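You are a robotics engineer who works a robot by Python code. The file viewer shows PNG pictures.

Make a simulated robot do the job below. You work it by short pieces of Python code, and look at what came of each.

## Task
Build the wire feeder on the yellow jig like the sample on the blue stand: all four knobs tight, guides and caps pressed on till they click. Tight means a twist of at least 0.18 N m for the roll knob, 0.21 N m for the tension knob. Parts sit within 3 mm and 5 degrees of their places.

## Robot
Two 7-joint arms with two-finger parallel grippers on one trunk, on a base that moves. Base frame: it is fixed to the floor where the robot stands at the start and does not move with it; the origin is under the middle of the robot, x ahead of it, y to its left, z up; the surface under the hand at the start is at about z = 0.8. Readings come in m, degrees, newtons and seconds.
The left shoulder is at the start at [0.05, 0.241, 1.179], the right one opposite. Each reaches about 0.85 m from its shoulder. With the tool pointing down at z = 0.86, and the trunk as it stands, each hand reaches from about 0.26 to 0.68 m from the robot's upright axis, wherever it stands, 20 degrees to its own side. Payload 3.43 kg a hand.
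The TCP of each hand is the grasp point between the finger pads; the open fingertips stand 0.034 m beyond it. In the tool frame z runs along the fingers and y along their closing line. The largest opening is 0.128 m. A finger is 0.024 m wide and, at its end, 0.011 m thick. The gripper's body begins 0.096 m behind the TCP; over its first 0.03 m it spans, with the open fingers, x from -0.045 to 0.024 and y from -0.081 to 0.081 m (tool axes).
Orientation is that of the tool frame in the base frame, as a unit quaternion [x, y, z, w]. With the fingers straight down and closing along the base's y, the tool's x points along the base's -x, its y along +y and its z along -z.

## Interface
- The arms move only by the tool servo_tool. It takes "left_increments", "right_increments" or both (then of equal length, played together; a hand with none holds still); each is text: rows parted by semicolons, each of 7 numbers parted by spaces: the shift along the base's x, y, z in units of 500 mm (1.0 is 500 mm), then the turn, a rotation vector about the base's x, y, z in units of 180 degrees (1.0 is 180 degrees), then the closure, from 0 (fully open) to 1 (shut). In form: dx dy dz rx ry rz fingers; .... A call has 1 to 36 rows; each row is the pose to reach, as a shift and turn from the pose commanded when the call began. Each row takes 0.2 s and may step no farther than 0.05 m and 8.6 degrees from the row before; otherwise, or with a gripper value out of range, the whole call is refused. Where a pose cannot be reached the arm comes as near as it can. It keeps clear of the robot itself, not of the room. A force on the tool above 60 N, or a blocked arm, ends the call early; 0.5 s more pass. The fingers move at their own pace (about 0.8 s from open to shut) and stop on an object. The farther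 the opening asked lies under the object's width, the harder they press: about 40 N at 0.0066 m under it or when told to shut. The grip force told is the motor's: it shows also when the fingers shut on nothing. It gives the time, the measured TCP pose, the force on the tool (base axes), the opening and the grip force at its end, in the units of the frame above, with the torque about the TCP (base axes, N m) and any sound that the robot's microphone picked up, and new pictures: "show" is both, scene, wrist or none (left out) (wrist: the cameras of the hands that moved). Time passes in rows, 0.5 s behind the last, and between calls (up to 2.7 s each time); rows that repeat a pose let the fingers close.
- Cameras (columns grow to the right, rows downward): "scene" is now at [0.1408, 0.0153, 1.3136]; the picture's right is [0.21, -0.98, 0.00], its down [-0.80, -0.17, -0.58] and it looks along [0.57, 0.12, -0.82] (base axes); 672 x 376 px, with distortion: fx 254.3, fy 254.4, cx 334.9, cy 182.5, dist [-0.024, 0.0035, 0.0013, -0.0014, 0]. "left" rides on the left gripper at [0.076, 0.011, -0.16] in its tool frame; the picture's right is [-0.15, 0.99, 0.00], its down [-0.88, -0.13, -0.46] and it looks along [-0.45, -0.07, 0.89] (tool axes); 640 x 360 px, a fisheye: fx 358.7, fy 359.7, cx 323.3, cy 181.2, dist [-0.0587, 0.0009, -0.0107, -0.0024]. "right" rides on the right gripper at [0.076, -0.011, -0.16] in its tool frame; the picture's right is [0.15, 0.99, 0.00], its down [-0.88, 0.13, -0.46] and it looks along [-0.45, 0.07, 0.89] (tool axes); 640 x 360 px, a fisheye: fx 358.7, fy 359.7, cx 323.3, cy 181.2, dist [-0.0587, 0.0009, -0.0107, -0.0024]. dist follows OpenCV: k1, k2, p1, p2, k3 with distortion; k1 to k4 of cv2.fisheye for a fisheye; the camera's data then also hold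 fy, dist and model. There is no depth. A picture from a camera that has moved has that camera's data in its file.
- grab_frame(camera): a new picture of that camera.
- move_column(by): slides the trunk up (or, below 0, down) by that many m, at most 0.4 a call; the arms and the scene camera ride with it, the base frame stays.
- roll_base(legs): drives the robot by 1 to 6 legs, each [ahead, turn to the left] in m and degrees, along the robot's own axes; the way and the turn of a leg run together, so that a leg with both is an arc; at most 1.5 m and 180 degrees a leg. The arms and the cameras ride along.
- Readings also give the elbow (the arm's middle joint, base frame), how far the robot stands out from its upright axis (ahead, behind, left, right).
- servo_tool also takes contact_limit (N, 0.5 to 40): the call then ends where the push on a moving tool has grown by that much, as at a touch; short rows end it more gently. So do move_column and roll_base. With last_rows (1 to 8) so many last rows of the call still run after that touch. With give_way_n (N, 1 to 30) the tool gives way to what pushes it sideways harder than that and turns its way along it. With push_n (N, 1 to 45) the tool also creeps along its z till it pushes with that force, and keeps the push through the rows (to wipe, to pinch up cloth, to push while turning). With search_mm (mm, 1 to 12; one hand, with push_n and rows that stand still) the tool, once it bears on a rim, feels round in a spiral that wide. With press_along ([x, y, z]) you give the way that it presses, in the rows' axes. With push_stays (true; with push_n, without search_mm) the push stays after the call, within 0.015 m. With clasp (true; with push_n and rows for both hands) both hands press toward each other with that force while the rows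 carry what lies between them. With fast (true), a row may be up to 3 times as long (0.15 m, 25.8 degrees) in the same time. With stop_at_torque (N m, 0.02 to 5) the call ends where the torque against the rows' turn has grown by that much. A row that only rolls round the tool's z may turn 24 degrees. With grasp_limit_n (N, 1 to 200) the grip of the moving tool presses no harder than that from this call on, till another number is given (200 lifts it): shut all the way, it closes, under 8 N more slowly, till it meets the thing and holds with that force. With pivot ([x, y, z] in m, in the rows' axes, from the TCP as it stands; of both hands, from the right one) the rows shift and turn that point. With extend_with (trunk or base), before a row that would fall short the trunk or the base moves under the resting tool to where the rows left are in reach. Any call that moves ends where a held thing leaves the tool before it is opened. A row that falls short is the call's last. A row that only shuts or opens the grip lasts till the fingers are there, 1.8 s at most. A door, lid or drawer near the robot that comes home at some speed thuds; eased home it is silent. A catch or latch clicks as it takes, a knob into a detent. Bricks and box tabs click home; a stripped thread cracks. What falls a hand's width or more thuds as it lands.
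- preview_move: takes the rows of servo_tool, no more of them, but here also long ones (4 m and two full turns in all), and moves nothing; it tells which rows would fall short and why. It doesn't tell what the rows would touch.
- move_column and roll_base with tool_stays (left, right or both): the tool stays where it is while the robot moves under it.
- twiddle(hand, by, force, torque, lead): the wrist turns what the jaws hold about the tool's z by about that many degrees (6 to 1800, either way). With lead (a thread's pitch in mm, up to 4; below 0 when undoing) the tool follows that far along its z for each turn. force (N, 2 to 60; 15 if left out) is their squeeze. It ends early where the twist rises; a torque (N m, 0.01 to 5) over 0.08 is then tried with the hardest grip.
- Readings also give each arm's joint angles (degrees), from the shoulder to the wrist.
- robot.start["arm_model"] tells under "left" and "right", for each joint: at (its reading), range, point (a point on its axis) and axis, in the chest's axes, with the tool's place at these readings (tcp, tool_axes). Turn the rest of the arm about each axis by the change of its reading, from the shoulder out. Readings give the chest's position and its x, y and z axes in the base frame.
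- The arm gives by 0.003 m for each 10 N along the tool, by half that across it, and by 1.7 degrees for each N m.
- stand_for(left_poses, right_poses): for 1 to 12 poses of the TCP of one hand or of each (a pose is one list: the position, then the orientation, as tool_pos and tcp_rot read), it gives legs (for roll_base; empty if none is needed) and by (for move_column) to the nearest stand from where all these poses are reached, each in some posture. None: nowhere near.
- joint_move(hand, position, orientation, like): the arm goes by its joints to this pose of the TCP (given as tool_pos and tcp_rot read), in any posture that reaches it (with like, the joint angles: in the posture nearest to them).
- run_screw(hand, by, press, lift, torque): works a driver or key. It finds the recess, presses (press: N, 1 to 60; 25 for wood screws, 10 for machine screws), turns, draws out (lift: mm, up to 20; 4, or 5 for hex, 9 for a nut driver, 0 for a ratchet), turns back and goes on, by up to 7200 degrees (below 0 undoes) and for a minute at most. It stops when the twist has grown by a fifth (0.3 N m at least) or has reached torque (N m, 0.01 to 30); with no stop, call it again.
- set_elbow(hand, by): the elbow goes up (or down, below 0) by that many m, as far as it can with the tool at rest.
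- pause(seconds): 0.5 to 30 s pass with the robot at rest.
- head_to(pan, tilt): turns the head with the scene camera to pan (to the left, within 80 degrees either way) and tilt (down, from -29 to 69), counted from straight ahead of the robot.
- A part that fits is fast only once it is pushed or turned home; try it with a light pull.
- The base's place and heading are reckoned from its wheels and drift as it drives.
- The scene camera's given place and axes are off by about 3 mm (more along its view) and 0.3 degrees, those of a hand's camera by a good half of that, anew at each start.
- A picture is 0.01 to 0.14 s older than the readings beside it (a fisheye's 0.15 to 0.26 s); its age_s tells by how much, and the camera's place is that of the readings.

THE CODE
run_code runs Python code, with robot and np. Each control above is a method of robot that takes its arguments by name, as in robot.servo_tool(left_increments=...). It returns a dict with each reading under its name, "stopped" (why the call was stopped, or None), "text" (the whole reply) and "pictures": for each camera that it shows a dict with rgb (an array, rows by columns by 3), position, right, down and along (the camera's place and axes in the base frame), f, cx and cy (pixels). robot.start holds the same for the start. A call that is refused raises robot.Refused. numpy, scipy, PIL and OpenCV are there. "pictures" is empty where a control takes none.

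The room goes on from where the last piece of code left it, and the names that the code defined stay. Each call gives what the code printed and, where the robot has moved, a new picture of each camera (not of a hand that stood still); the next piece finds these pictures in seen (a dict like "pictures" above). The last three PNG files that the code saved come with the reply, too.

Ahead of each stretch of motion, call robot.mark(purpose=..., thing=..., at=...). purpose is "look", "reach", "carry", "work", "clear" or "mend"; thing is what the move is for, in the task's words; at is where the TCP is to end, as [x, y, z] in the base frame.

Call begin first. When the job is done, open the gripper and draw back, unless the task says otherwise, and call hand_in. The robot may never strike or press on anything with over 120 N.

Request:
begin()

```text
The code runs in /workdir/runs/start0.
clock: 0.0
left_tool_pos: [0.3648, 0.4107, 1.0894]
left_tcp_rot: [0.0, 1.0, 0.0, 0.0]
left_contact_force: [-0.4, 0.8, -0.5]
left_moment: [-0.03, -0.03, 0.0]
left_opening: 0.1282
left_finger_force: 0.2
left_joint angles: [-6.0, 116.2, 16.0, 109.2, 117.5, -89.6, 24.2]
left_elbow: [0.0823, 0.5162, 1.3158]
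right_tool_pos: [0.3046, -0.0063, 1.1735]
right_tcp_rot: [0.0, 1.0, 0.0, 0.0]
right_contact_force: [-1.0, 0.4, -1.0]
right_moment: [0.0, 0.01, 0.03]
right_opening: 0.128
right_finger_force: 0.1
right_joint angles: [109.1, 10.3, -65.0, 101.7, -64.0, 112.2, -79.2]
right_elbow: [0.3409, -0.2779, 1.2885]
trunk travel left (down, up): [-0.35, 0.051]
robot x, y, heading: [0.001, -0.0019, 0.3]
stands out: [0.41, 0.28, 0.588, 0.338]
chest position: [0.0001, -0.0002, 1.1787]
chest axes: [[1.0, 0.0, 0.0], [0.0, 1.0, 0.0], [0.0, 0.0, 1.0]]
head pan, tilt: [12.1, 54.6]
at 0 s; pictures: scene, right, left
```

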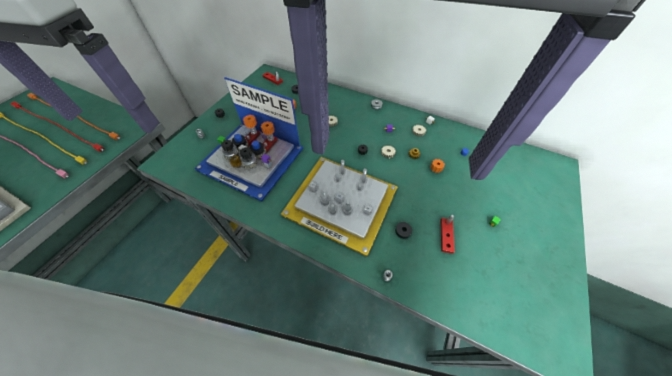

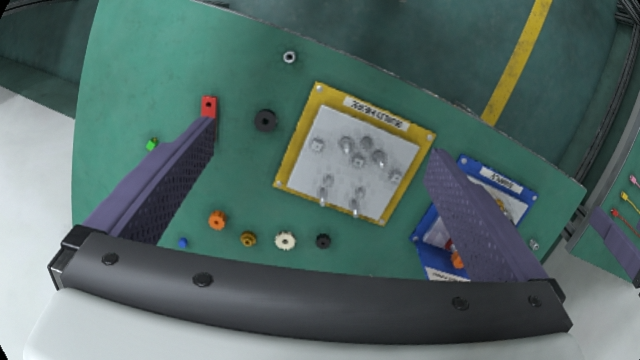

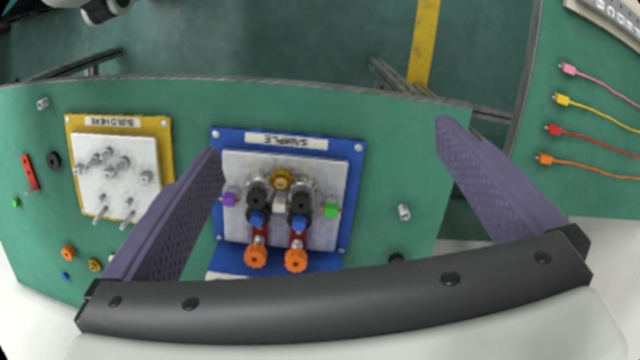

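```python
import cv2, json
from PIL import Image
print(robot.start.keys())
for k,v in robot.start.items():
    if k not in('pictures','text'): print(k,v)
P=robot.start['pictures']
for c in P:
    print(c,{k:(v if k!='rgb' else v.shape) for k,v in P[c].items()})
def crop(p,box,s,name):
    im=p['rgb'] if isinstance(p,dict) else p
    x0,y0,x1,y1=box
    c=im[y0:y1,x0:x1]
    c=cv2.resize(c,None,fx=s,fy=s,interpolation=cv2.INTER_CUBIC)
    Image.fromarray(c).save(name)
crop(P['scene'],(180,50,520,300),4,'a.png')
crop(P['left'],(190,110,430,290),5,'b.png')
crop(P['right'],(130,40,460,280),4,'c.png')
```

```text
dict_keys(['stopped', 'text', 'clock', 'left_tool_pos', 'left_tcp_rot', 'left_contact_force', 'left_moment', 'left_opening', 'left_finger_force', 'left_joint angles', 'left_elbow', 'right_tool_pos', 'right_tcp_rot', 'right_contact_force', 'right_moment', 'right_opening', 'right_finger_force', 'right_joint angles', 'right_elbow', 'trunk travel left (down, up)', 'robot x, y, heading', 'stands out', 'chest position', 'chest axes', 'head pan, tilt', 'pictures', 'arm_model'])
stopped None
clock 0.0
left_tool_pos [0.3648, 0.4107, 1.0894]
left_tcp_rot [0.0, 1.0, 0.0, 0.0]
left_contact_force [-0.4, 0.8, -0.5]
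left_moment [-0.03, -0.03, 0.0]
left_opening 0.1282
left_finger_force 0.2
left_joint angles [-6.0, 116.2, 16.0, 109.2, 117.5, -89.6, 24.2]
left_elbow [0.0823, 0.5162, 1.3158]
right_tool_pos [0.3046, -0.0063, 1.1735]
right_tcp_rot [0.0, 1.0, 0.0, 0.0]
right_contact_force [-1.0, 0.4, -1.0]
right_moment [0.0, 0.01, 0.03]
right_opening 0.128
right_finger_force 0.1
right_joint angles [109.1, 10.3, -65.0, 101.7, -64.0, 112.2, -79.2]
right_elbow [0.3409, -0.2779, 1.2885]
trunk travel left (down, up) [-0.35, 0.051]
robot x, y, heading [0.001, -0.0019, 0.3]
stands out [0.41, 0.28, 0.588, 0.338]
chest position [0.0001, -0.0002, 1.1787]
chest axes [[1.0, 0.0, 0.0], [0.0, 1.0, 0.0], [0.0, 0.0, 1.0]]
head pan, tilt [12.1, 54.6]
arm_model {'left': {'at': [-6.04, 116.15, 16.02, 109.22, 117.49, -89.58, 24.23], 'range': [[-66.0, 170.0], [-23.0, 147.0], [-147.0, 147.0], [2.0, 144.0], [-164.0, 164.0], [-115.0, 115.0], [-172.0, 172.0]], 'point': [[0.05, 0.1768, 0.0], [0.05, 0.2412, 0.0], [0.0543, 0.3246, 0.0408], [0.084, 0.517, 0.1388], [0.1789, 0.4937, 0.1473], [0.3649, 0.4101, 0.1459], [0.3649, 0.4101, 0.0909]], 'axis': [[0.0, -1.0, 0.0], [0.9944, 0.0, -0.1052], [-0.0464, -0.8976, -0.4383], [0.1836, 0.4237, -0.887], [-0.9119, 0.4103, 0.0072], [-0.4103, -0.912, -0.0001], [-0.0002, 0.0, 1.0]], 'slides': [False, False, False, False, False, False, False], 'tcp': [0.365, 0.4101, -0.0901], 'tool_axes': [[-1.0, -0.0002, -0.0002], [-0.0002, 1.0, 0.0], [0.0002, 0.0, -1.0]]}, 'right': {'at': [109.06, 10.32, -64.97, 101.68, -63.96, 112.24, -79.2], 'range': [[-66.0, 170.0], [-23.0, 147.0], [-147.0, 147.0], [2.0, 144.0], [-164.0, 164.0], [-115.0, 115.0], [-172.0, 172.0]], 'point': [[0.05, -0.1767, 0.0], [0.05, -0.2411, 0.0], [0.1365, -0.2578, 0.0299], [0.3386, -0.2789, 0.1086], [0.3402, -0.1915, 0.1531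], [0.3049, -0.006, 0.2303], [0.3049, -0.006, 0.1753]], 'axis': [[0.0, -1.0, 0.0], [0.3265, 0.0, -0.9452], [0.9299, -0.1792, 0.3212], [-0.3675, -0.4163, 0.8316], [-0.1733, 0.9092, 0.3785], [-0.9823, -0.1873, 0.0001], [-0.0001, 0.0, -1.0]], 'slides': [False, False, False, False, False, False, False], 'tcp': [0.3048, -0.006, -0.0057], 'tool_axes': [[-1.0, 0.0001, 0.0001], [0.0001, 1.0, 0.0], [-0.0001, 0.0, -1.0]]}}
scene {'position': array([0.1408, 0.0153, 1.3136]), 'right': array([ 0.2102, -0.9777,  0.    ]), 'down': array([-0.7974, -0.1714, -0.5786]), 'along': array([ 0.5657,  0.1216, -0.8156]), 'f': 254.3, 'cx': 334.9, 'cy': 182.5, 'fy': 254.4, 'dist': array([-0.024 ,  0.0035,  0.0013, -0.0014,  0.    ]), 'model': 'radial', 'age_s': 0.023, 'rgb': (376, 672, 3)}
right {'position': array([ 0.2286, -0.0175,  1.332 ]), 'right': array([-1.478e-01,  9.890e-01,  6.000e-04]), 'down': array([0.8798, 0.1312, 0.4569]), 'along': array([ 0.4519,  0.0681, -0.8895]), 'f': 358.7, 'cx': 323.3, 'cy': 181.2, 'fy': 359.7, 'dist': array([-0.0587,  0.0009, -0.0107, -0.0024]), 'model': 'fisheye', 'age_s': 0.204, 'rgb': (360, 640, 3)}
left {'position': array([0.289 , 0.421 , 1.2465]), 'right': array([ 1.450e-01,  9.895e-01, -1.000e-04]), 'down': array([ 0.881 , -0.1291,  0.4552]), 'along': array([ 0.4504, -0.066 , -0.8904]), 'f': 358.7, 'cx': 323.3, 'cy': 181.2, 'fy': 359.7, 'dist': array([-0.0587,  0.0009, -0.0107, -0.0024]), 'model': 'fisheye', 'age_s': 0.226, 'rgb': (360, 640, 3)}
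at 0 s; pictures: a.png, b.png, c.png
```

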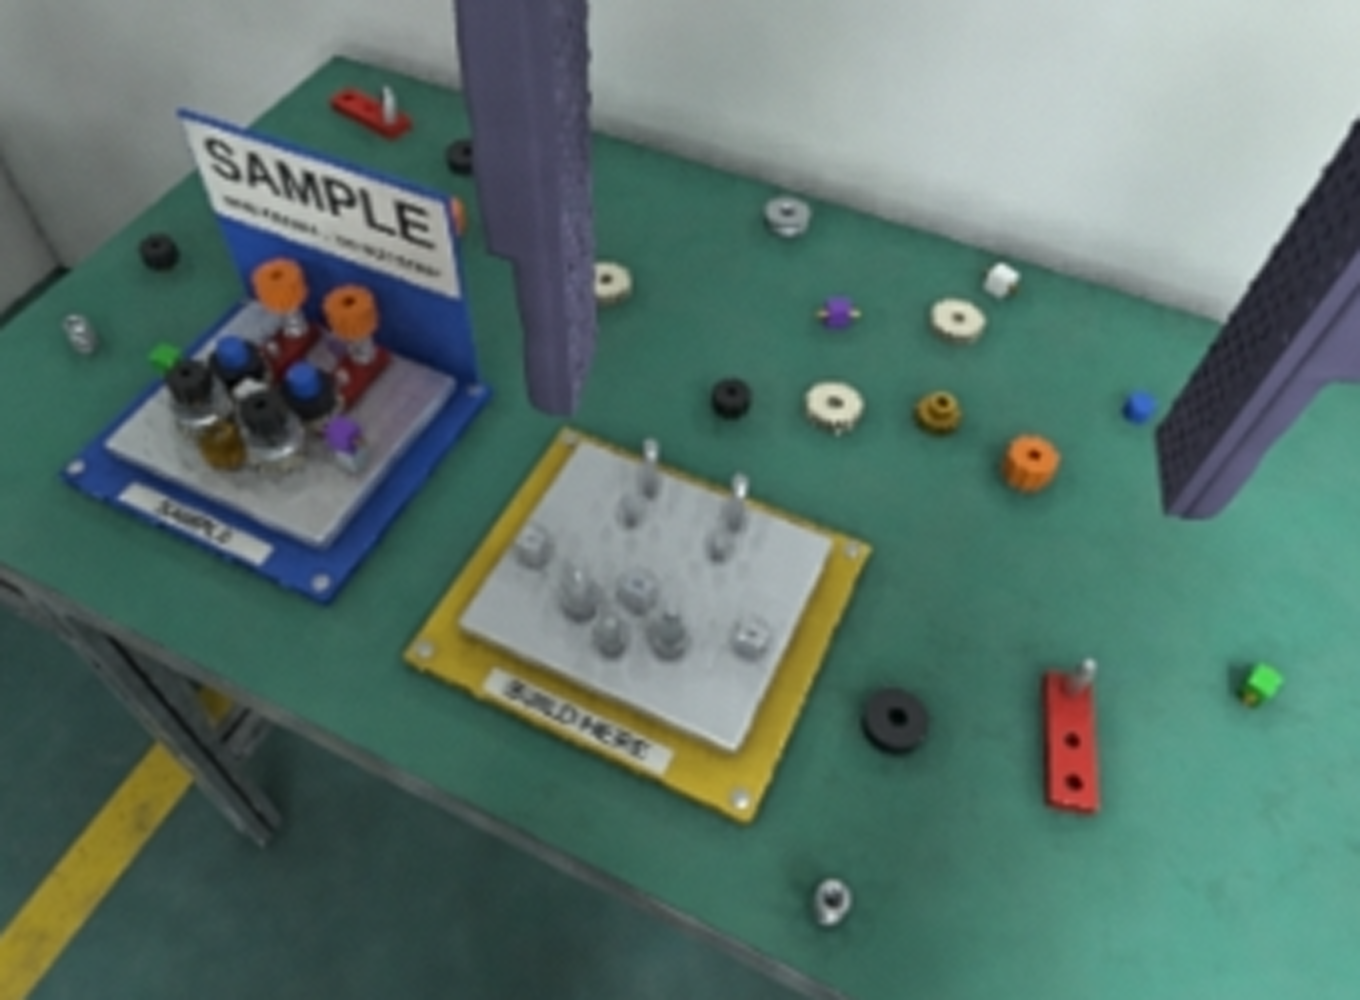

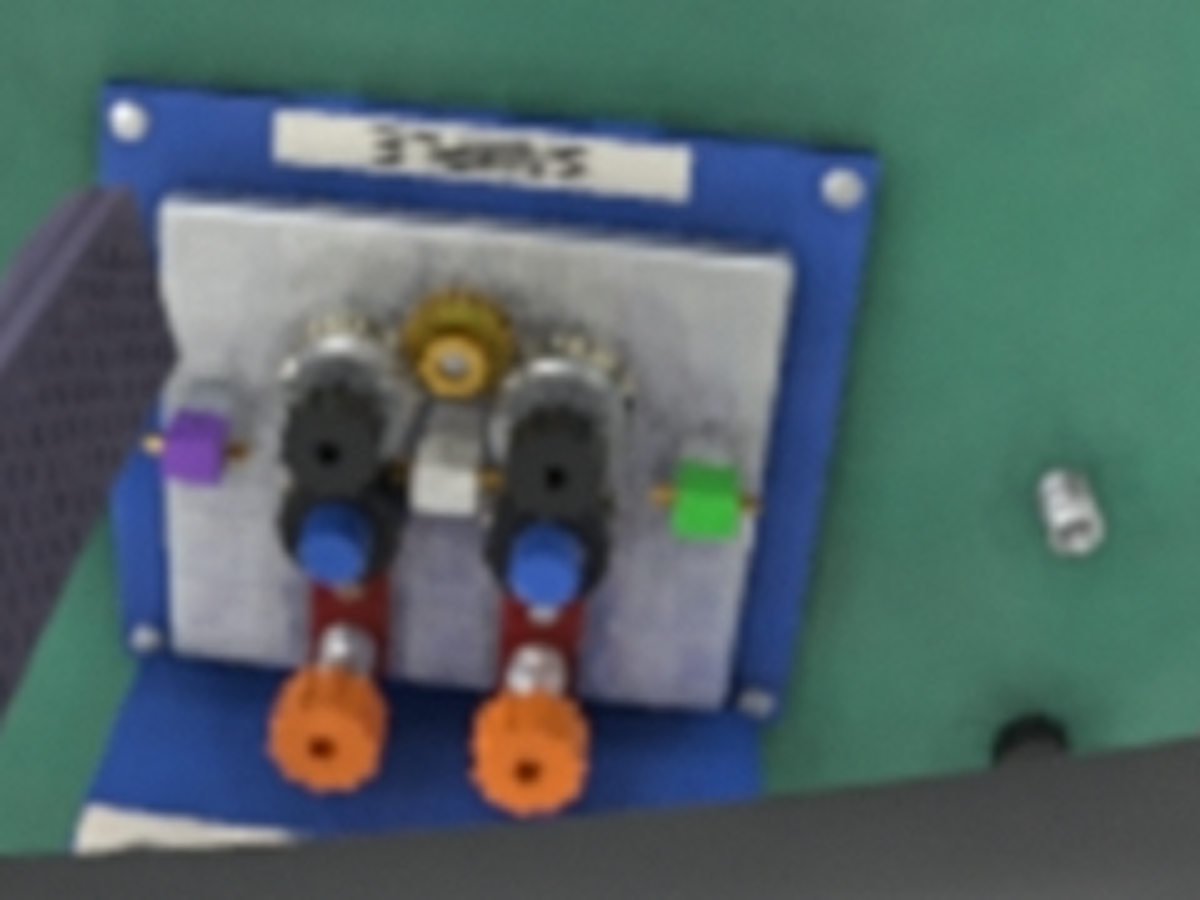

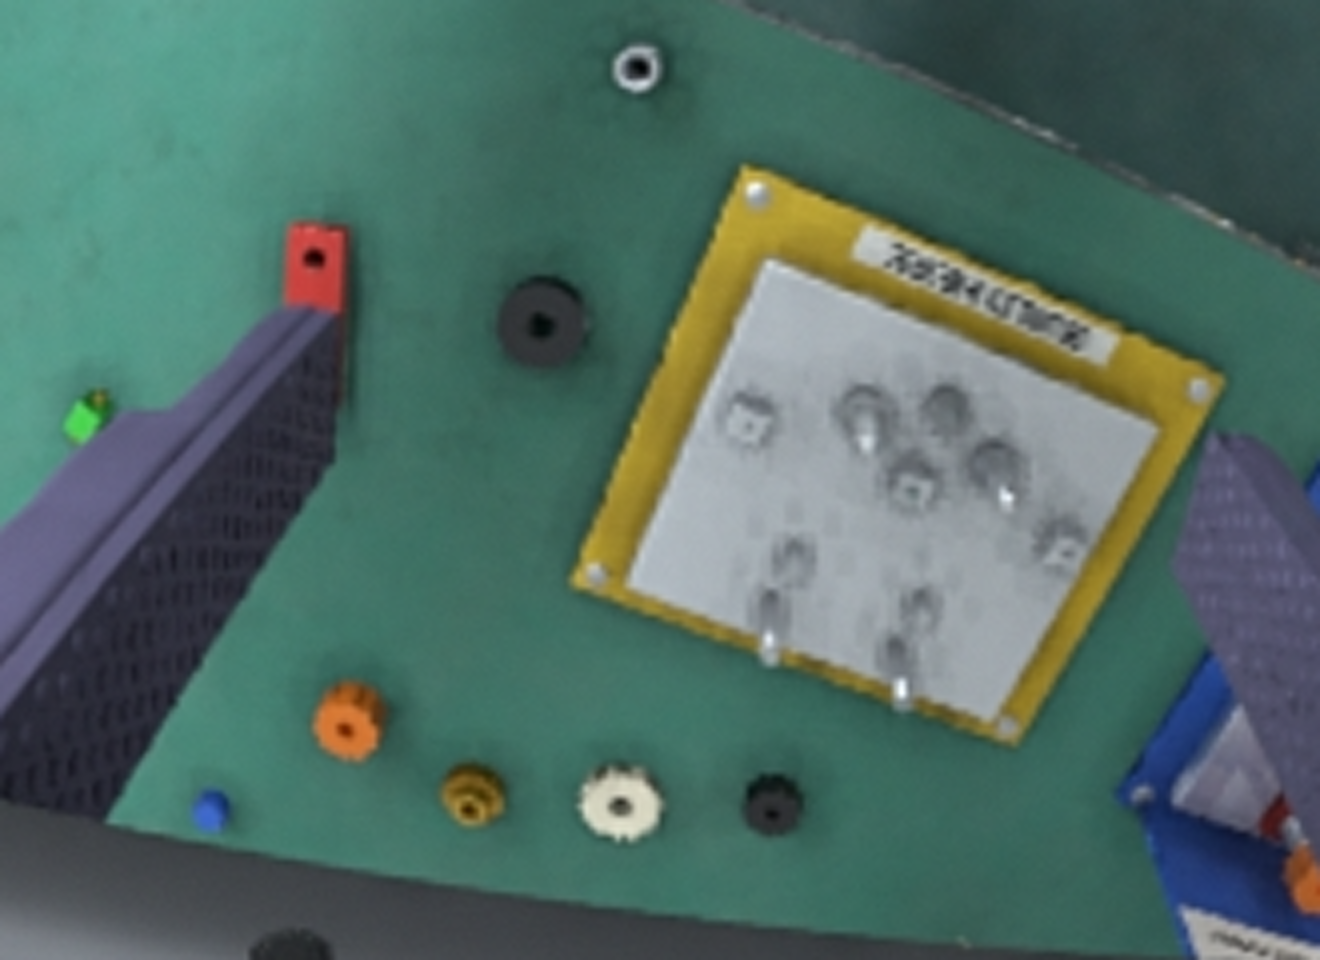

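```python
from scipy.spatial.transform import Rotation as Rot
from scipy.optimize import least_squares
def Kof(p): return np.array([[p['f'],0,p['cx']],[0,p.get('fy',p['f']),p['cy']],[0,0,1.]])
def Rof(p):
    R=np.array([p['right'],p['down'],p['along']],float)
    u,s,vt=np.linalg.svd(R); return u@vt
def proj(p,X):
    X=np.atleast_2d(np.array(X,float)); c=(X-p['position'])@Rof(p).T
    d=p['dist']
    if p['model']=='fisheye':
        r=np.hypot(c[:,0],c[:,1]); th=np.arctan2(r,c[:,2])
        td=th*(1+d[0]*th**2+d[1]*th**4+d[2]*th**6+d[3]*th**8)
        s=td/np.maximum(r,1e-12); x=c[:,0]*s; y=c[:,1]*s
    else:
        a=c[:,0]/c[:,2]; b=c[:,1]/c[:,2]; r2=a*a+b*b
        k=1+d[0]*r2+d[1]*r2**2+d[4]*r2**3
        x=a*k+2*d[2]*a*b+d[3]*(r2+2*a*a); y=b*k+d[2]*(r2+2*b*b)+2*d[3]*a*b
    return np.stack([p['f']*x+p['cx'],p['fy']*y+p['cy']],1)
def ray(p,uv):
    uv=np.array(uv,float).reshape(-1,1,2)
    if p['model']=='fisheye':
        n=cv2.fisheye.undistortPoints(uv,Kof(p),np.array(p['dist'],float)).reshape(-1,2)
    else:
        n=cv2.undistortPoints(uv,Kof(p),np.array(p['dist'],float)).reshape(-1,2)
    v=np.c_[n,np.ones(len(n))]@Rof(p)
    return v/np.linalg.norm(v,axis=1,keepdims=True)
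def onz(p,uv,z):
    v=ray(p,uv); t=(z-p['position'][2])/v[:,2]
    o=p['position']+v*t[:,None]
    return o[0] if len(o)==1 else o
def tri(obs):
    A=np.zeros((3,3)); b=np.zeros(3)
    for p,uv in obs:
        v=ray(p,uv)[0]; M=np.eye(3)-np.outer(v,v); A+=M; b+=M@p['position']
    X=np.linalg.solve(A,b)
    return X,[np.round(proj(p,X)[0]-np.array(uv),1) for p,uv in obs]
def avg(cam,n=8):
    fs=[]
    for i in range(n):
        r=robot.grab_frame(camera=cam)
        p=r['pictures'][cam] if 'pictures' in r else r
        fs.append(p['rgb'].astype(np.float32))
    q=dict(p); q['rgb']=np.clip(np.mean(fs,0)+.5,0,255).astype(np.uint8); return q
r=robot.grab_frame(camera='scene'); print(r.keys(), r.get('text'))
S0=avg('scene'); L0=avg('left'); R0=avg('right')
np.set_printoptions(precision=4,suppress=True,linewidth=160)
# jig corner screws
for nm,s,rr in [('jig FR',(180+741/4,50+798/4),(130+757/4,40+193/4)),('jig FL',(180+424/4,50+650/4),(130+1198/4,40+390/4)),('jig BR',(180+853/4,50+550/4),(130+596/4,40+574/4)),('jig BL',(180+572/4,50+437/4),(130+1006/4,40+726/4))]:
    print(nm,tri([(S0,np.array(s)-.375),(R0,np.array(rr)-.375)]))
crop(S0,(180,50,350,210),8,'a.png')
crop(S0,(300,80,520,200),6,'b.png')
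crop(L0,(200,130,370,285),7,'c.png')
```

```text
dict_keys(['stopped', 'text', 'taken', 'pictures']) taken
jig FR (array([ 0.3453, -0.0061,  0.7946]), [array([0.2, 0.1]), array([0.3, 0.2])])
jig FL (array([0.3979, 0.1878, 0.7873]), [array([0.3, 0.2]), array([0.5, 0.3])])
jig BR (array([ 0.5147, -0.0504,  0.7979]), [array([0.1, 0.1]), array([0.2, 0.1])])
jig BL (array([0.5602, 0.1375, 0.8053]), [array([0.3, 0.2]), array([0.5, 0.3])])
at 0 s; pictures: a.png, b.png, c.png
```

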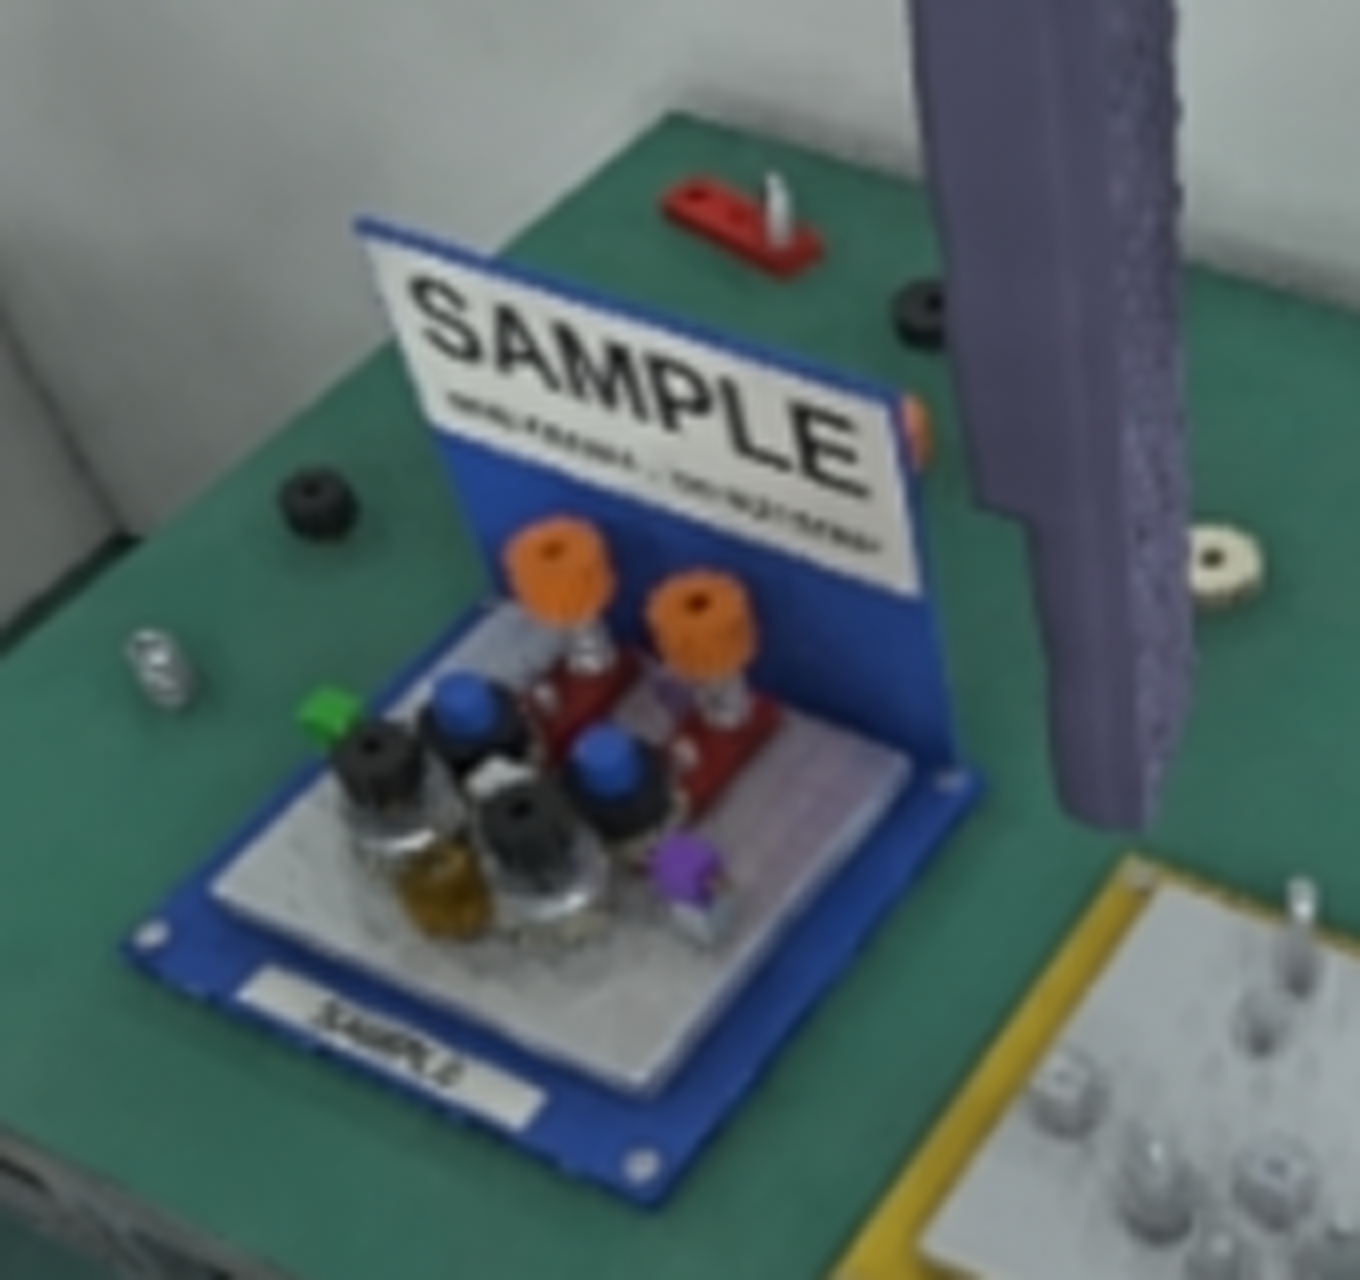

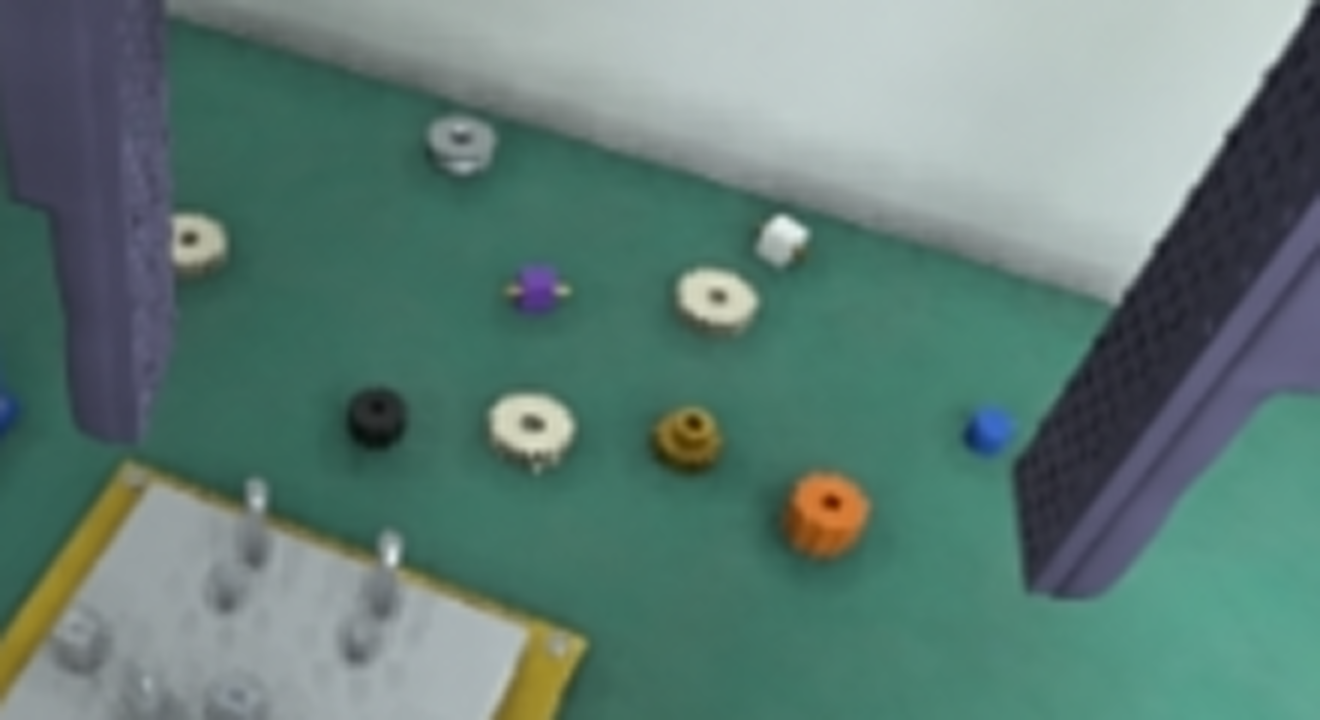

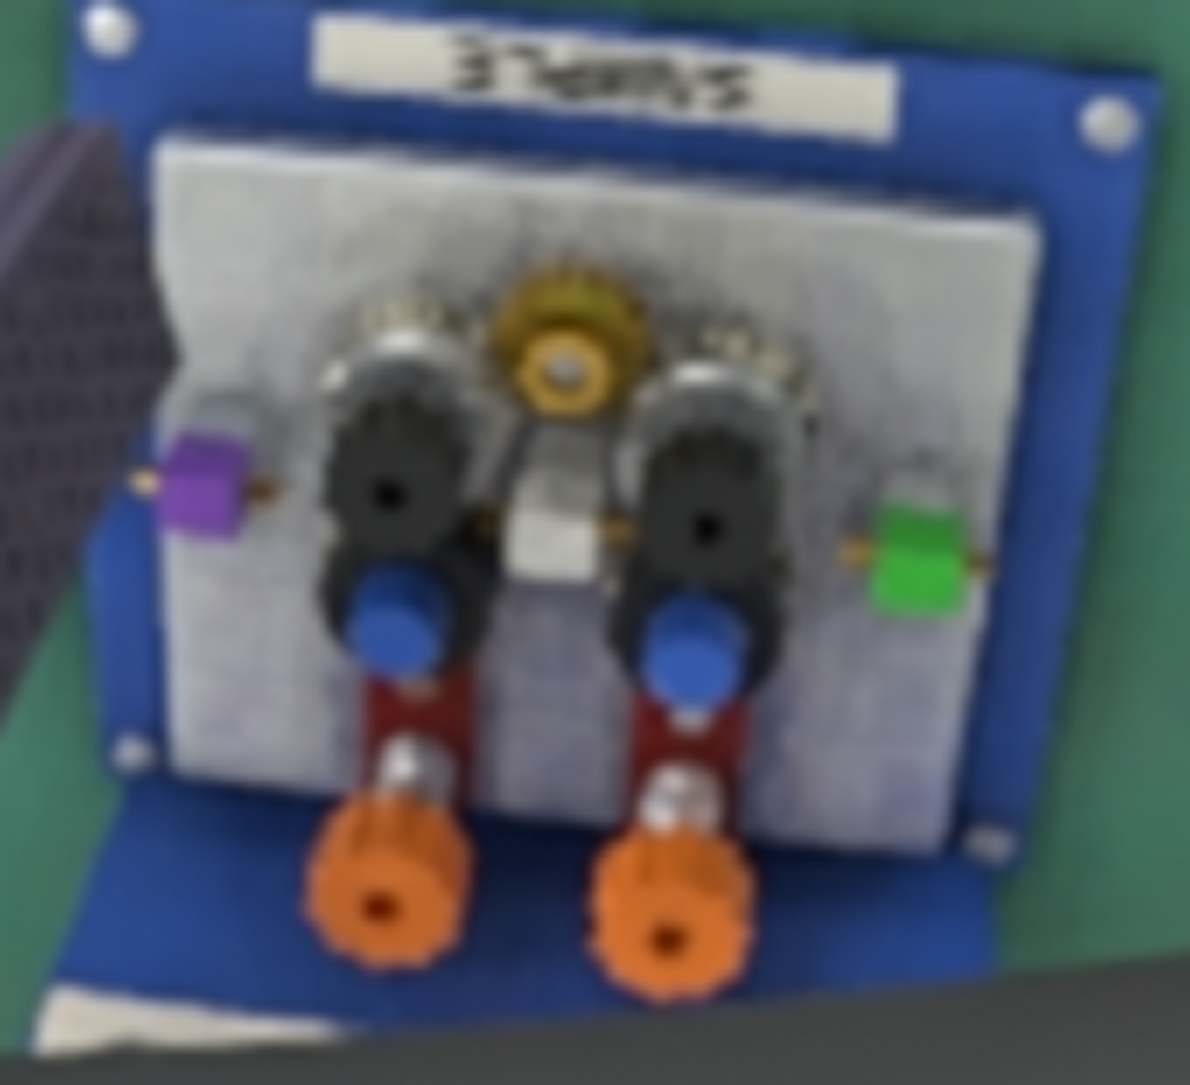

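```python
def ortho(p,x0,x1,y0,y1,z,res=0.0007,grid=0.05,name=None):
    xs=np.arange(x1,x0,-res); ys=np.arange(y1,y0,-res)
    X,Y=np.meshgrid(xs,ys,indexing='ij')
    uv=proj(p,np.c_[X.ravel(),Y.ravel(),np.full(X.size,z)]).reshape(len(xs),len(ys),2).astype(np.float32)
    im=cv2.remap(p['rgb'],uv[...,0],uv[...,1],cv2.INTER_CUBIC)
    if grid:
        for g in np.arange(np.ceil(x0/grid)*grid,x1,grid):
            r=int(round((x1-g)/res)); im[r:r+1,::4]=(255,255,0); cv2.putText(im,'%.3f'%g,(0,r-2),0,0.4,(255,255,255),1)
        for g in np.arange(np.ceil(y0/grid)*grid,y1,grid):
            c=int(round((y1-g)/res)); im[::4,c:c+1]=(255,255,0); cv2.putText(im,'%.3f'%g,(c+2,12),0,0.4,(255,255,255),1)
    if name: Image.fromarray(im).save(name)
    return im
ortho(S0,0.2,0.95,-0.4,0.7,0.79,0.0008,name='a.png')
ortho(R0,0.2,0.8,-0.4,0.5,0.79,0.0008,name='b.png')
ortho(L0,0.2,0.8,-0.2,0.7,0.79,0.0008,name='c.png')
```

```text
at 0 s; pictures: a.png, b.png, c.png
```

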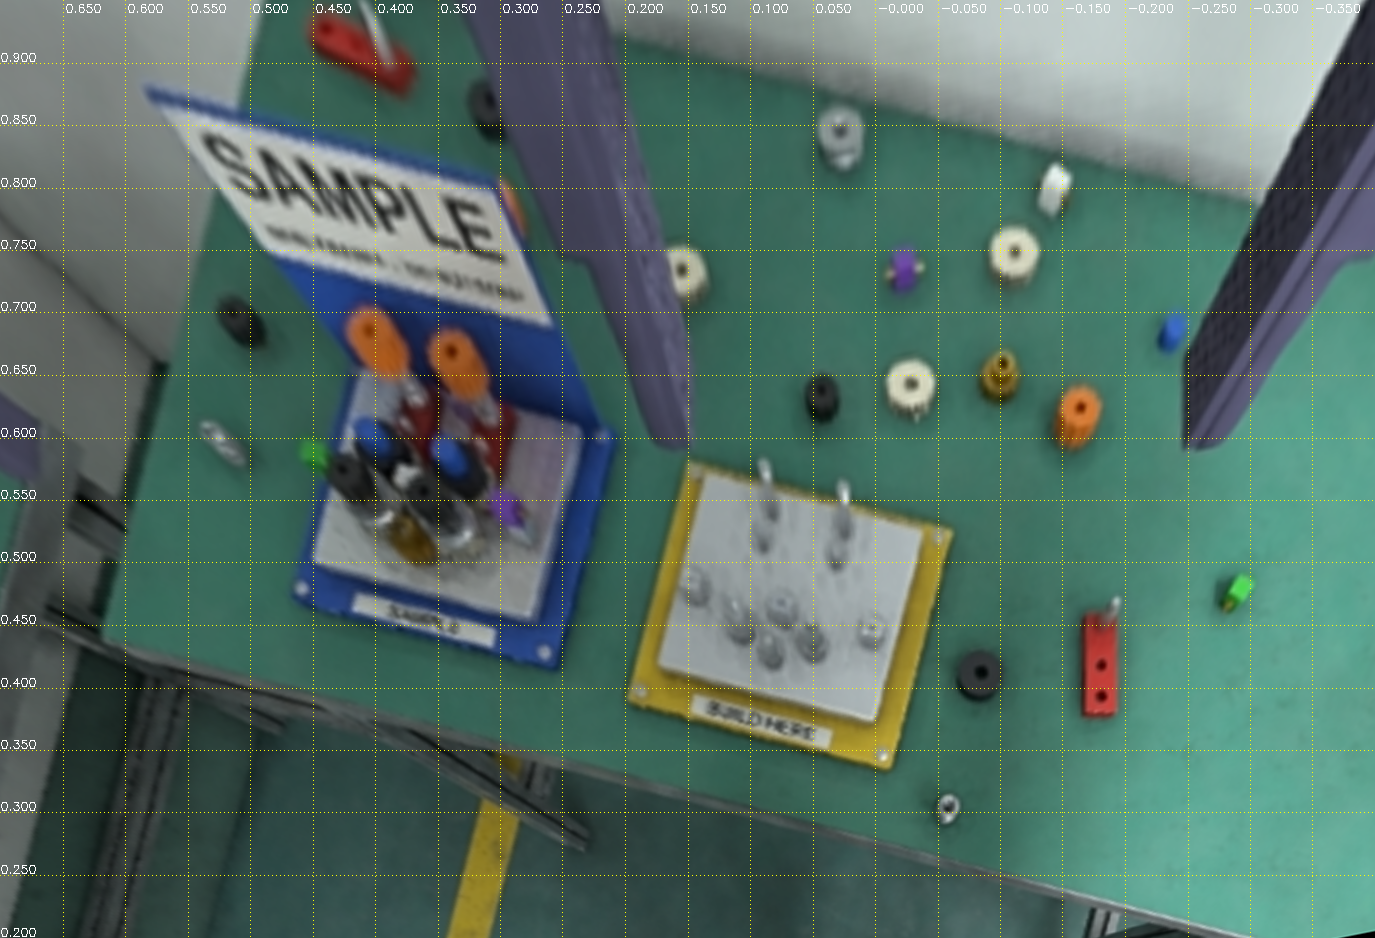

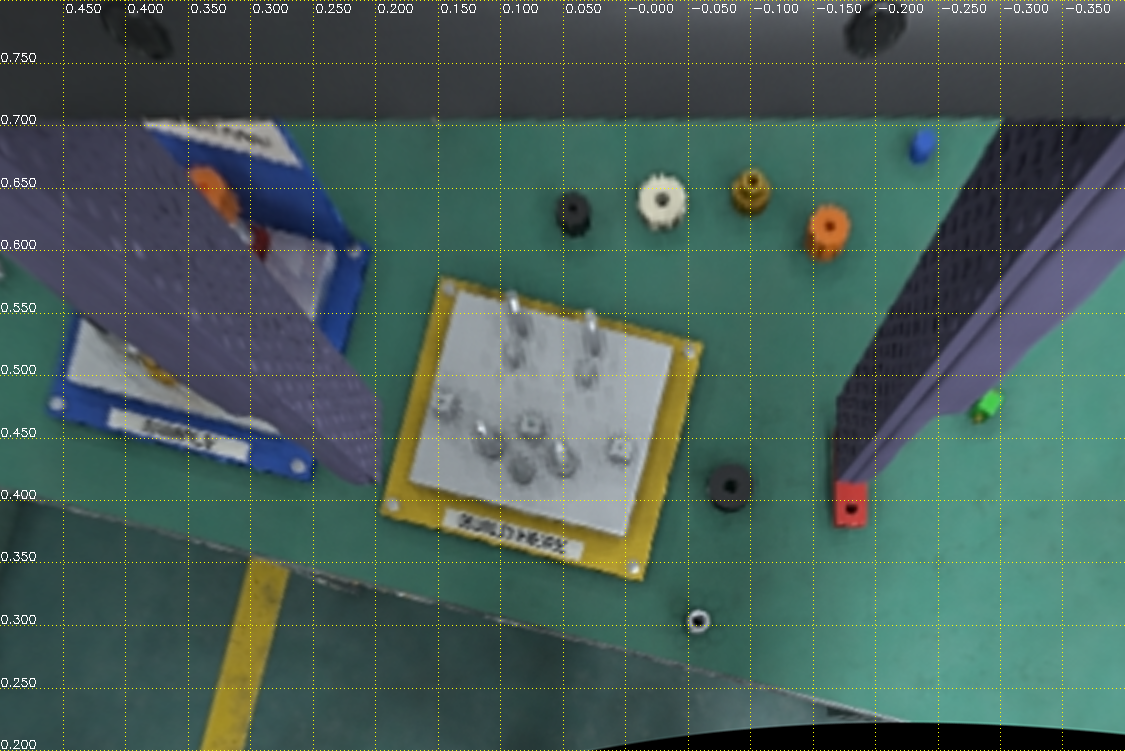

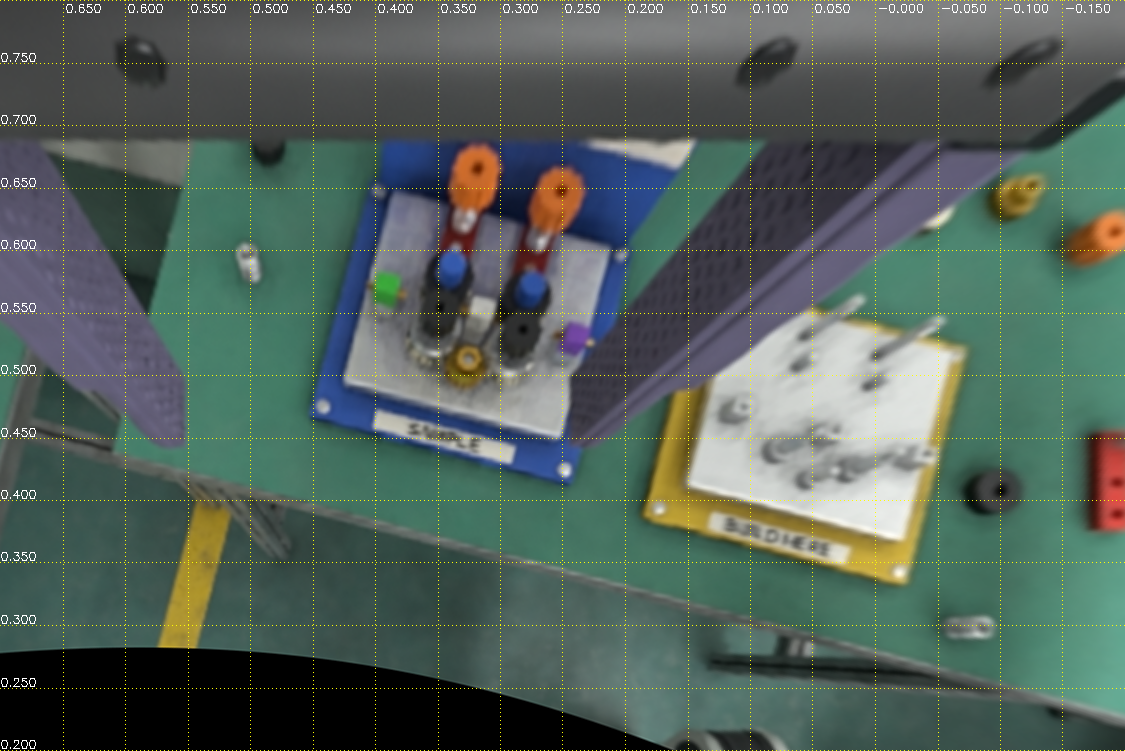

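```python
import time
from scipy.spatial.transform import Slerp
ST={'last':robot.start}
CL={'left':0.0,'right':0.0}
def upd(r):
    ST['last']=r; return r
def pose(h):
    r=ST['last']; return np.array(r[h+'_tool_pos'],float),Rot.from_quat(r[h+'_tcp_rot'])
RD=Rot.from_quat([0,1,0,0])
def ori(yaw=0,tilt=0,roll=0):
    # fingers down; yaw about base z; tilt>0 swings the fingertips away from the camera side (forward at yaw 0)
    return Rot.from_euler('z',yaw,degrees=True)*Rot.from_euler('y',-tilt,degrees=True)*Rot.from_euler('x',roll,degrees=True)*RD
def clo(w): return float(np.clip(1-w/0.128,0,1))
def path(h,wps,v=0.2,w=36,n=None,start=None,blend=0.04):
    # wps: list of (pos,rot,opening or None). smooth, corner-rounded path -> list of (pos,rot,closure)
    p0,r0=start if start is not None else pose(h)
    Ps=[p0];Rs=[r0];Cs=[CL[h]]
    for p,r,o in wps:
        Ps.append(np.array(p,float) if p is not None else Ps[-1]);Rs.append(r if r is not None else Rs[-1]);Cs.append(clo(o) if o is not None else Cs[-1])
    T=[0]
    for i in range(1,len(Ps)):
        T.append(T[-1]+max(np.linalg.norm(Ps[i]-Ps[i-1])/v,np.degrees((Rs[i]*Rs[i-1].inv()).magnitude())/w,1e-3))
    T=np.array(T);tot=T[-1]
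    sl=Slerp(T,Rot.concatenate(Rs));Ps=np.array(Ps)
    acc=min(0.5,tot)  # ease time
    D=tot+acc
    N=n or max(2,int(np.ceil(D/0.2)))
    out=[]
    for k in range(1,N+1):
        t=k/N*D
        s=(t*t/(2*acc) if t<acc else (tot-(D-t)**2/(2*acc) if t>D-acc else t-acc/2)); s=min(max(s,0),tot)
        b=min(blend/v,s,tot-s)
        ss=s+np.linspace(-b,b,9)
        pp=np.array([np.interp(ss,T,Ps[:,j]).mean() for j in range(3)])
        out.append((pp,sl(s),float(np.interp(s,T,Cs))))
    return out
def rowtxt(h,tr,base=None):
    p0,r0=base if base is not None else pose(h)
    return '; '.join(' '.join('%.6f'%x for x in [*((p-p0)/0.5),*((r*r0.inv()).as_rotvec()/np.pi),c]) for p,r,c in tr)
def brief(r,hs=('left','right')):
    s='t=%.1f stopped=%s'%(r['clock'],r['stopped'])
    for h in hs:
        R=Rot.from_quat(r[h+'_tcp_rot']);e=(R*RD.inv()).as_euler('ZYX',degrees=True)
        s+='\n %s pos %s ypr %s F %s M %s open %.4f grip %.1f j %s'%(h,r[h+'_tool_pos'],np.round(e,1),r[h+'_contact_force'],r[h+'_moment'],r[h+'_opening'],r[h+'_finger_force'],r[h+'_joint angles'])
    known=('clock','left_','right_','trunk travel','robot x','stands out','chest','head pan')
    ex=[l for l in r['text'].split('\n') if l.strip() and not l.startswith(known)]
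    print(s,'\n chest z',r['chest position'][2],'|',' | '.join(ex))
def prev(h,wps,**k):
    tr=path(h,wps,**k)
    if len(tr)>36: tr=path(h,wps,n=36,**k)
    print(robot.preview_move(**{h+'_increments':rowtxt(h,tr)})['text'])
CAMP={'left':np.array([0.076,0.011,-0.16]),'right':np.array([0.076,-0.011,-0.16])}
CAMR={}
for h in CAMP:
    p=robot.start['pictures'][h];pp,rr=pose(h)
    print(h,rr.inv().apply(p['position']-pp))
    CAMR[h]=Rof(p)@rr.as_matrix()
def vcam(h,pos,rot):
    q={k:v for k,v in robot.start['pictures'][h].items() if k!='rgb'}
    q['position']=np.array(pos)+rot.apply(CAMP[h]);R=CAMR[h]@rot.as_matrix().T
    q['right'],q['down'],q['along']=R;return q
tgt=np.array([0.545,0.335,0.83])
for yaw,tilt,d in [(-60,38,0.31),(-90,38,0.31),(-104,38,0.31),(-15,38,0.31)]:
    R=ori(yaw,tilt);dirv=R.apply([-np.sin(np.radians(19)),-0.04,np.cos(np.radians(19))]);cam=tgt-d*dirv;pos=cam-R.apply(CAMP['left'])
    print(yaw,tilt,pos,cam,proj(vcam('left',pos,R),tgt),'tips',pos+R.apply([0,.07,.034]),pos+R.apply([0,-.07,.034]))
    prev('left',[(pos,R,None)])
```

```text
left [ 0.0758  0.0103 -0.1571]
right [ 0.076  -0.0112 -0.1585]
-60 38 [0.4954 0.4237 0.9195] [0.4257 0.5664 0.9988] [[326.0561 131.3482]] tips [0.5665 0.4406 0.8928] [0.4453 0.3706 0.8928]
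every row is in reach
-90 38 [0.5464 0.4366 0.9195] [0.5574 0.595  0.9988] [[326.0561 131.3482]] tips [0.6164 0.4157 0.8928] [0.4764 0.4157 0.8928]
left hand would fall short: row 14, 15, 16 (row 14: joint 1, 5 at its end (1 is at the shoulder); short by 0.018 m and 7.0 degrees; another posture of the arm reaches the last pose; with extend_with the robot looks for a place from which the rows are in reach)
-104 38 [0.5709 0.4332 0.9195] [0.6199 0.5843 0.9988] [[326.0561 131.3482]] tips [0.6338 0.396  0.8928] [0.498  0.4299 0.8928]
left hand would fall short: row 14, 15, 16, 17, 18 (row 14: joint 1, 5 at its end (1 is at the shoulder); short by 0.012 m and 5.0 degrees; no clear posture reaches the last pose from here; it does with the base 0.2 m ahead and 0.0 to the left; it does with the tool turned by [17.0, -21.0, 13.0] degrees about the base axes; with extend_with the robot looks for a place from which the rows are in reach)
-15 38 [0.4472 0.3626 0.9195] [0.2971 0.4143 0.9988] [[326.0561 131.3482]] tips [0.4856 0.4248 0.8928] [0.4493 0.2896 0.8928]
every row is in reach
at 0 s; pictures: scene
```

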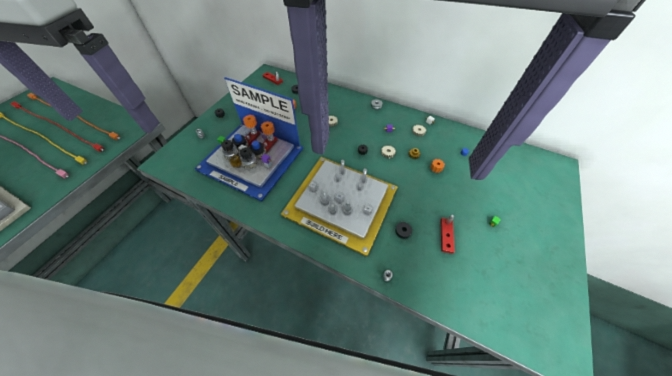

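```python
def lookpose(h,tgt,yaw,tilt,d,ang=17):
    R=ori(yaw,tilt);sy=-0.04 if h=='left' else 0.04
    dirv=R.apply([-np.sin(np.radians(ang)),sy,np.cos(np.radians(ang))]);cam=np.array(tgt)-d*dirv
    return cam-R.apply(CAMP[h]),R
def run(trs,**kw):
    # trs: dict hand->trajectory (equal length)
    a={h+'_increments':rowtxt(h,t) for h,t in trs.items()}
    r=upd(robot.servo_tool(**a,**kw))
    for h,t in trs.items(): CL[h]=t[-1][2]
    return r
def go(h,wps,v=0.2,w=36,blend=0.04,hold=0,quiet=False,**kw):
    tr=path(h,wps,v=v,w=w,blend=blend)
    tr+= [tr[-1]]*hold
    while True:
        r=run({h:tr[:36]},**kw); tr=tr[36:]
        if not tr or r['stopped']: break
    if not quiet: brief(r,(h,))
    return r
def go2(wl,wr,v=0.2,w=36,**kw):
    a=path('left',wl,v=v,w=w);b=path('right',wr,v=v,w=w);n=max(len(a),len(b))
    a=path('left',wl,v=v,w=w,n=n);b=path('right',wr,v=v,w=w,n=n)
    assert n<=36,n
    r=run({'left':a,'right':b},**kw);brief(r);return r
pl,rl=lookpose('left',[0.545,0.335,0.828],-72,38,0.305)
pr,rr=lookpose('right',[0.46,0.07,0.81],45,28,0.29)
print(pl,pl+rl.apply([0,.07,.034]),pl+rl.apply([0,-.07,.034]),pr,pr+rr.apply([0,.07,.034]),pr+rr.apply([0,-.07,.034]))
prev('left',[(pl,rl,None)]);prev('right',[(pr,rr,None)])
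```

```text
[0.5179 0.4223 0.9236] [0.5909 0.4241 0.8969] [0.4578 0.3808 0.8969] [0.416  0.0251 0.9095] [0.3778 0.0859 0.8794] [ 0.4768 -0.0131  0.8794]
every row is in reach
every row is in reach
at 0 s; pictures: scene
```

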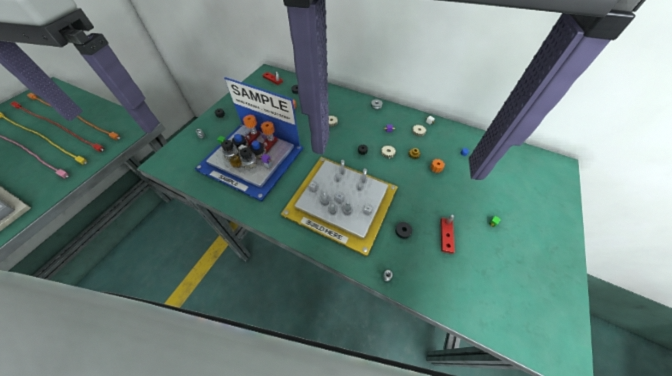

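```python
robot.mark(purpose='look',thing='sample on the blue stand and the yellow jig',at=list(map(float,pl)))
r=go2([(pl,rl,None)],[(pr,rr,None)])
S1=avg('scene');L1=avg('left');R1=avg('right')
crop(L1,(170,20,490,260),4,'a.png')
crop(R1,(150,10,490,270),4,'b.png')
crop(S1,(180,50,520,300),4,'c.png')
```

```text
t=3.3 stopped=None
 left pos [0.5182, 0.4218, 0.9235] ypr [-71.6 -38.1  -0.3] F [-0.1, -1.2, 0.5] M [-0.02, 0.02, 0.03] open 0.1282 grip 0.1 j [-66.9, 118.1, 36.3, 65.8, 157.4, -64.3, -97.1]
 right pos [0.4165, 0.024, 0.9088] ypr [ 45.  -27.7   0.2] F [-0.4, 0.5, 0.4] M [-0.04, -0.03, 0.02] open 0.1280 grip 0.0 j [86.6, 24.5, -98.6, 117.7, -120.1, 65.1, -124.7] 
 chest z 1.179 | left joints allow a turn about the tool's z of: [70.0, -270.0] | right joints allow a turn about the tool's z of: [350.0, -100.0]
at 3 s; pictures: scene, right, left, a.png, b.png, c.png
```

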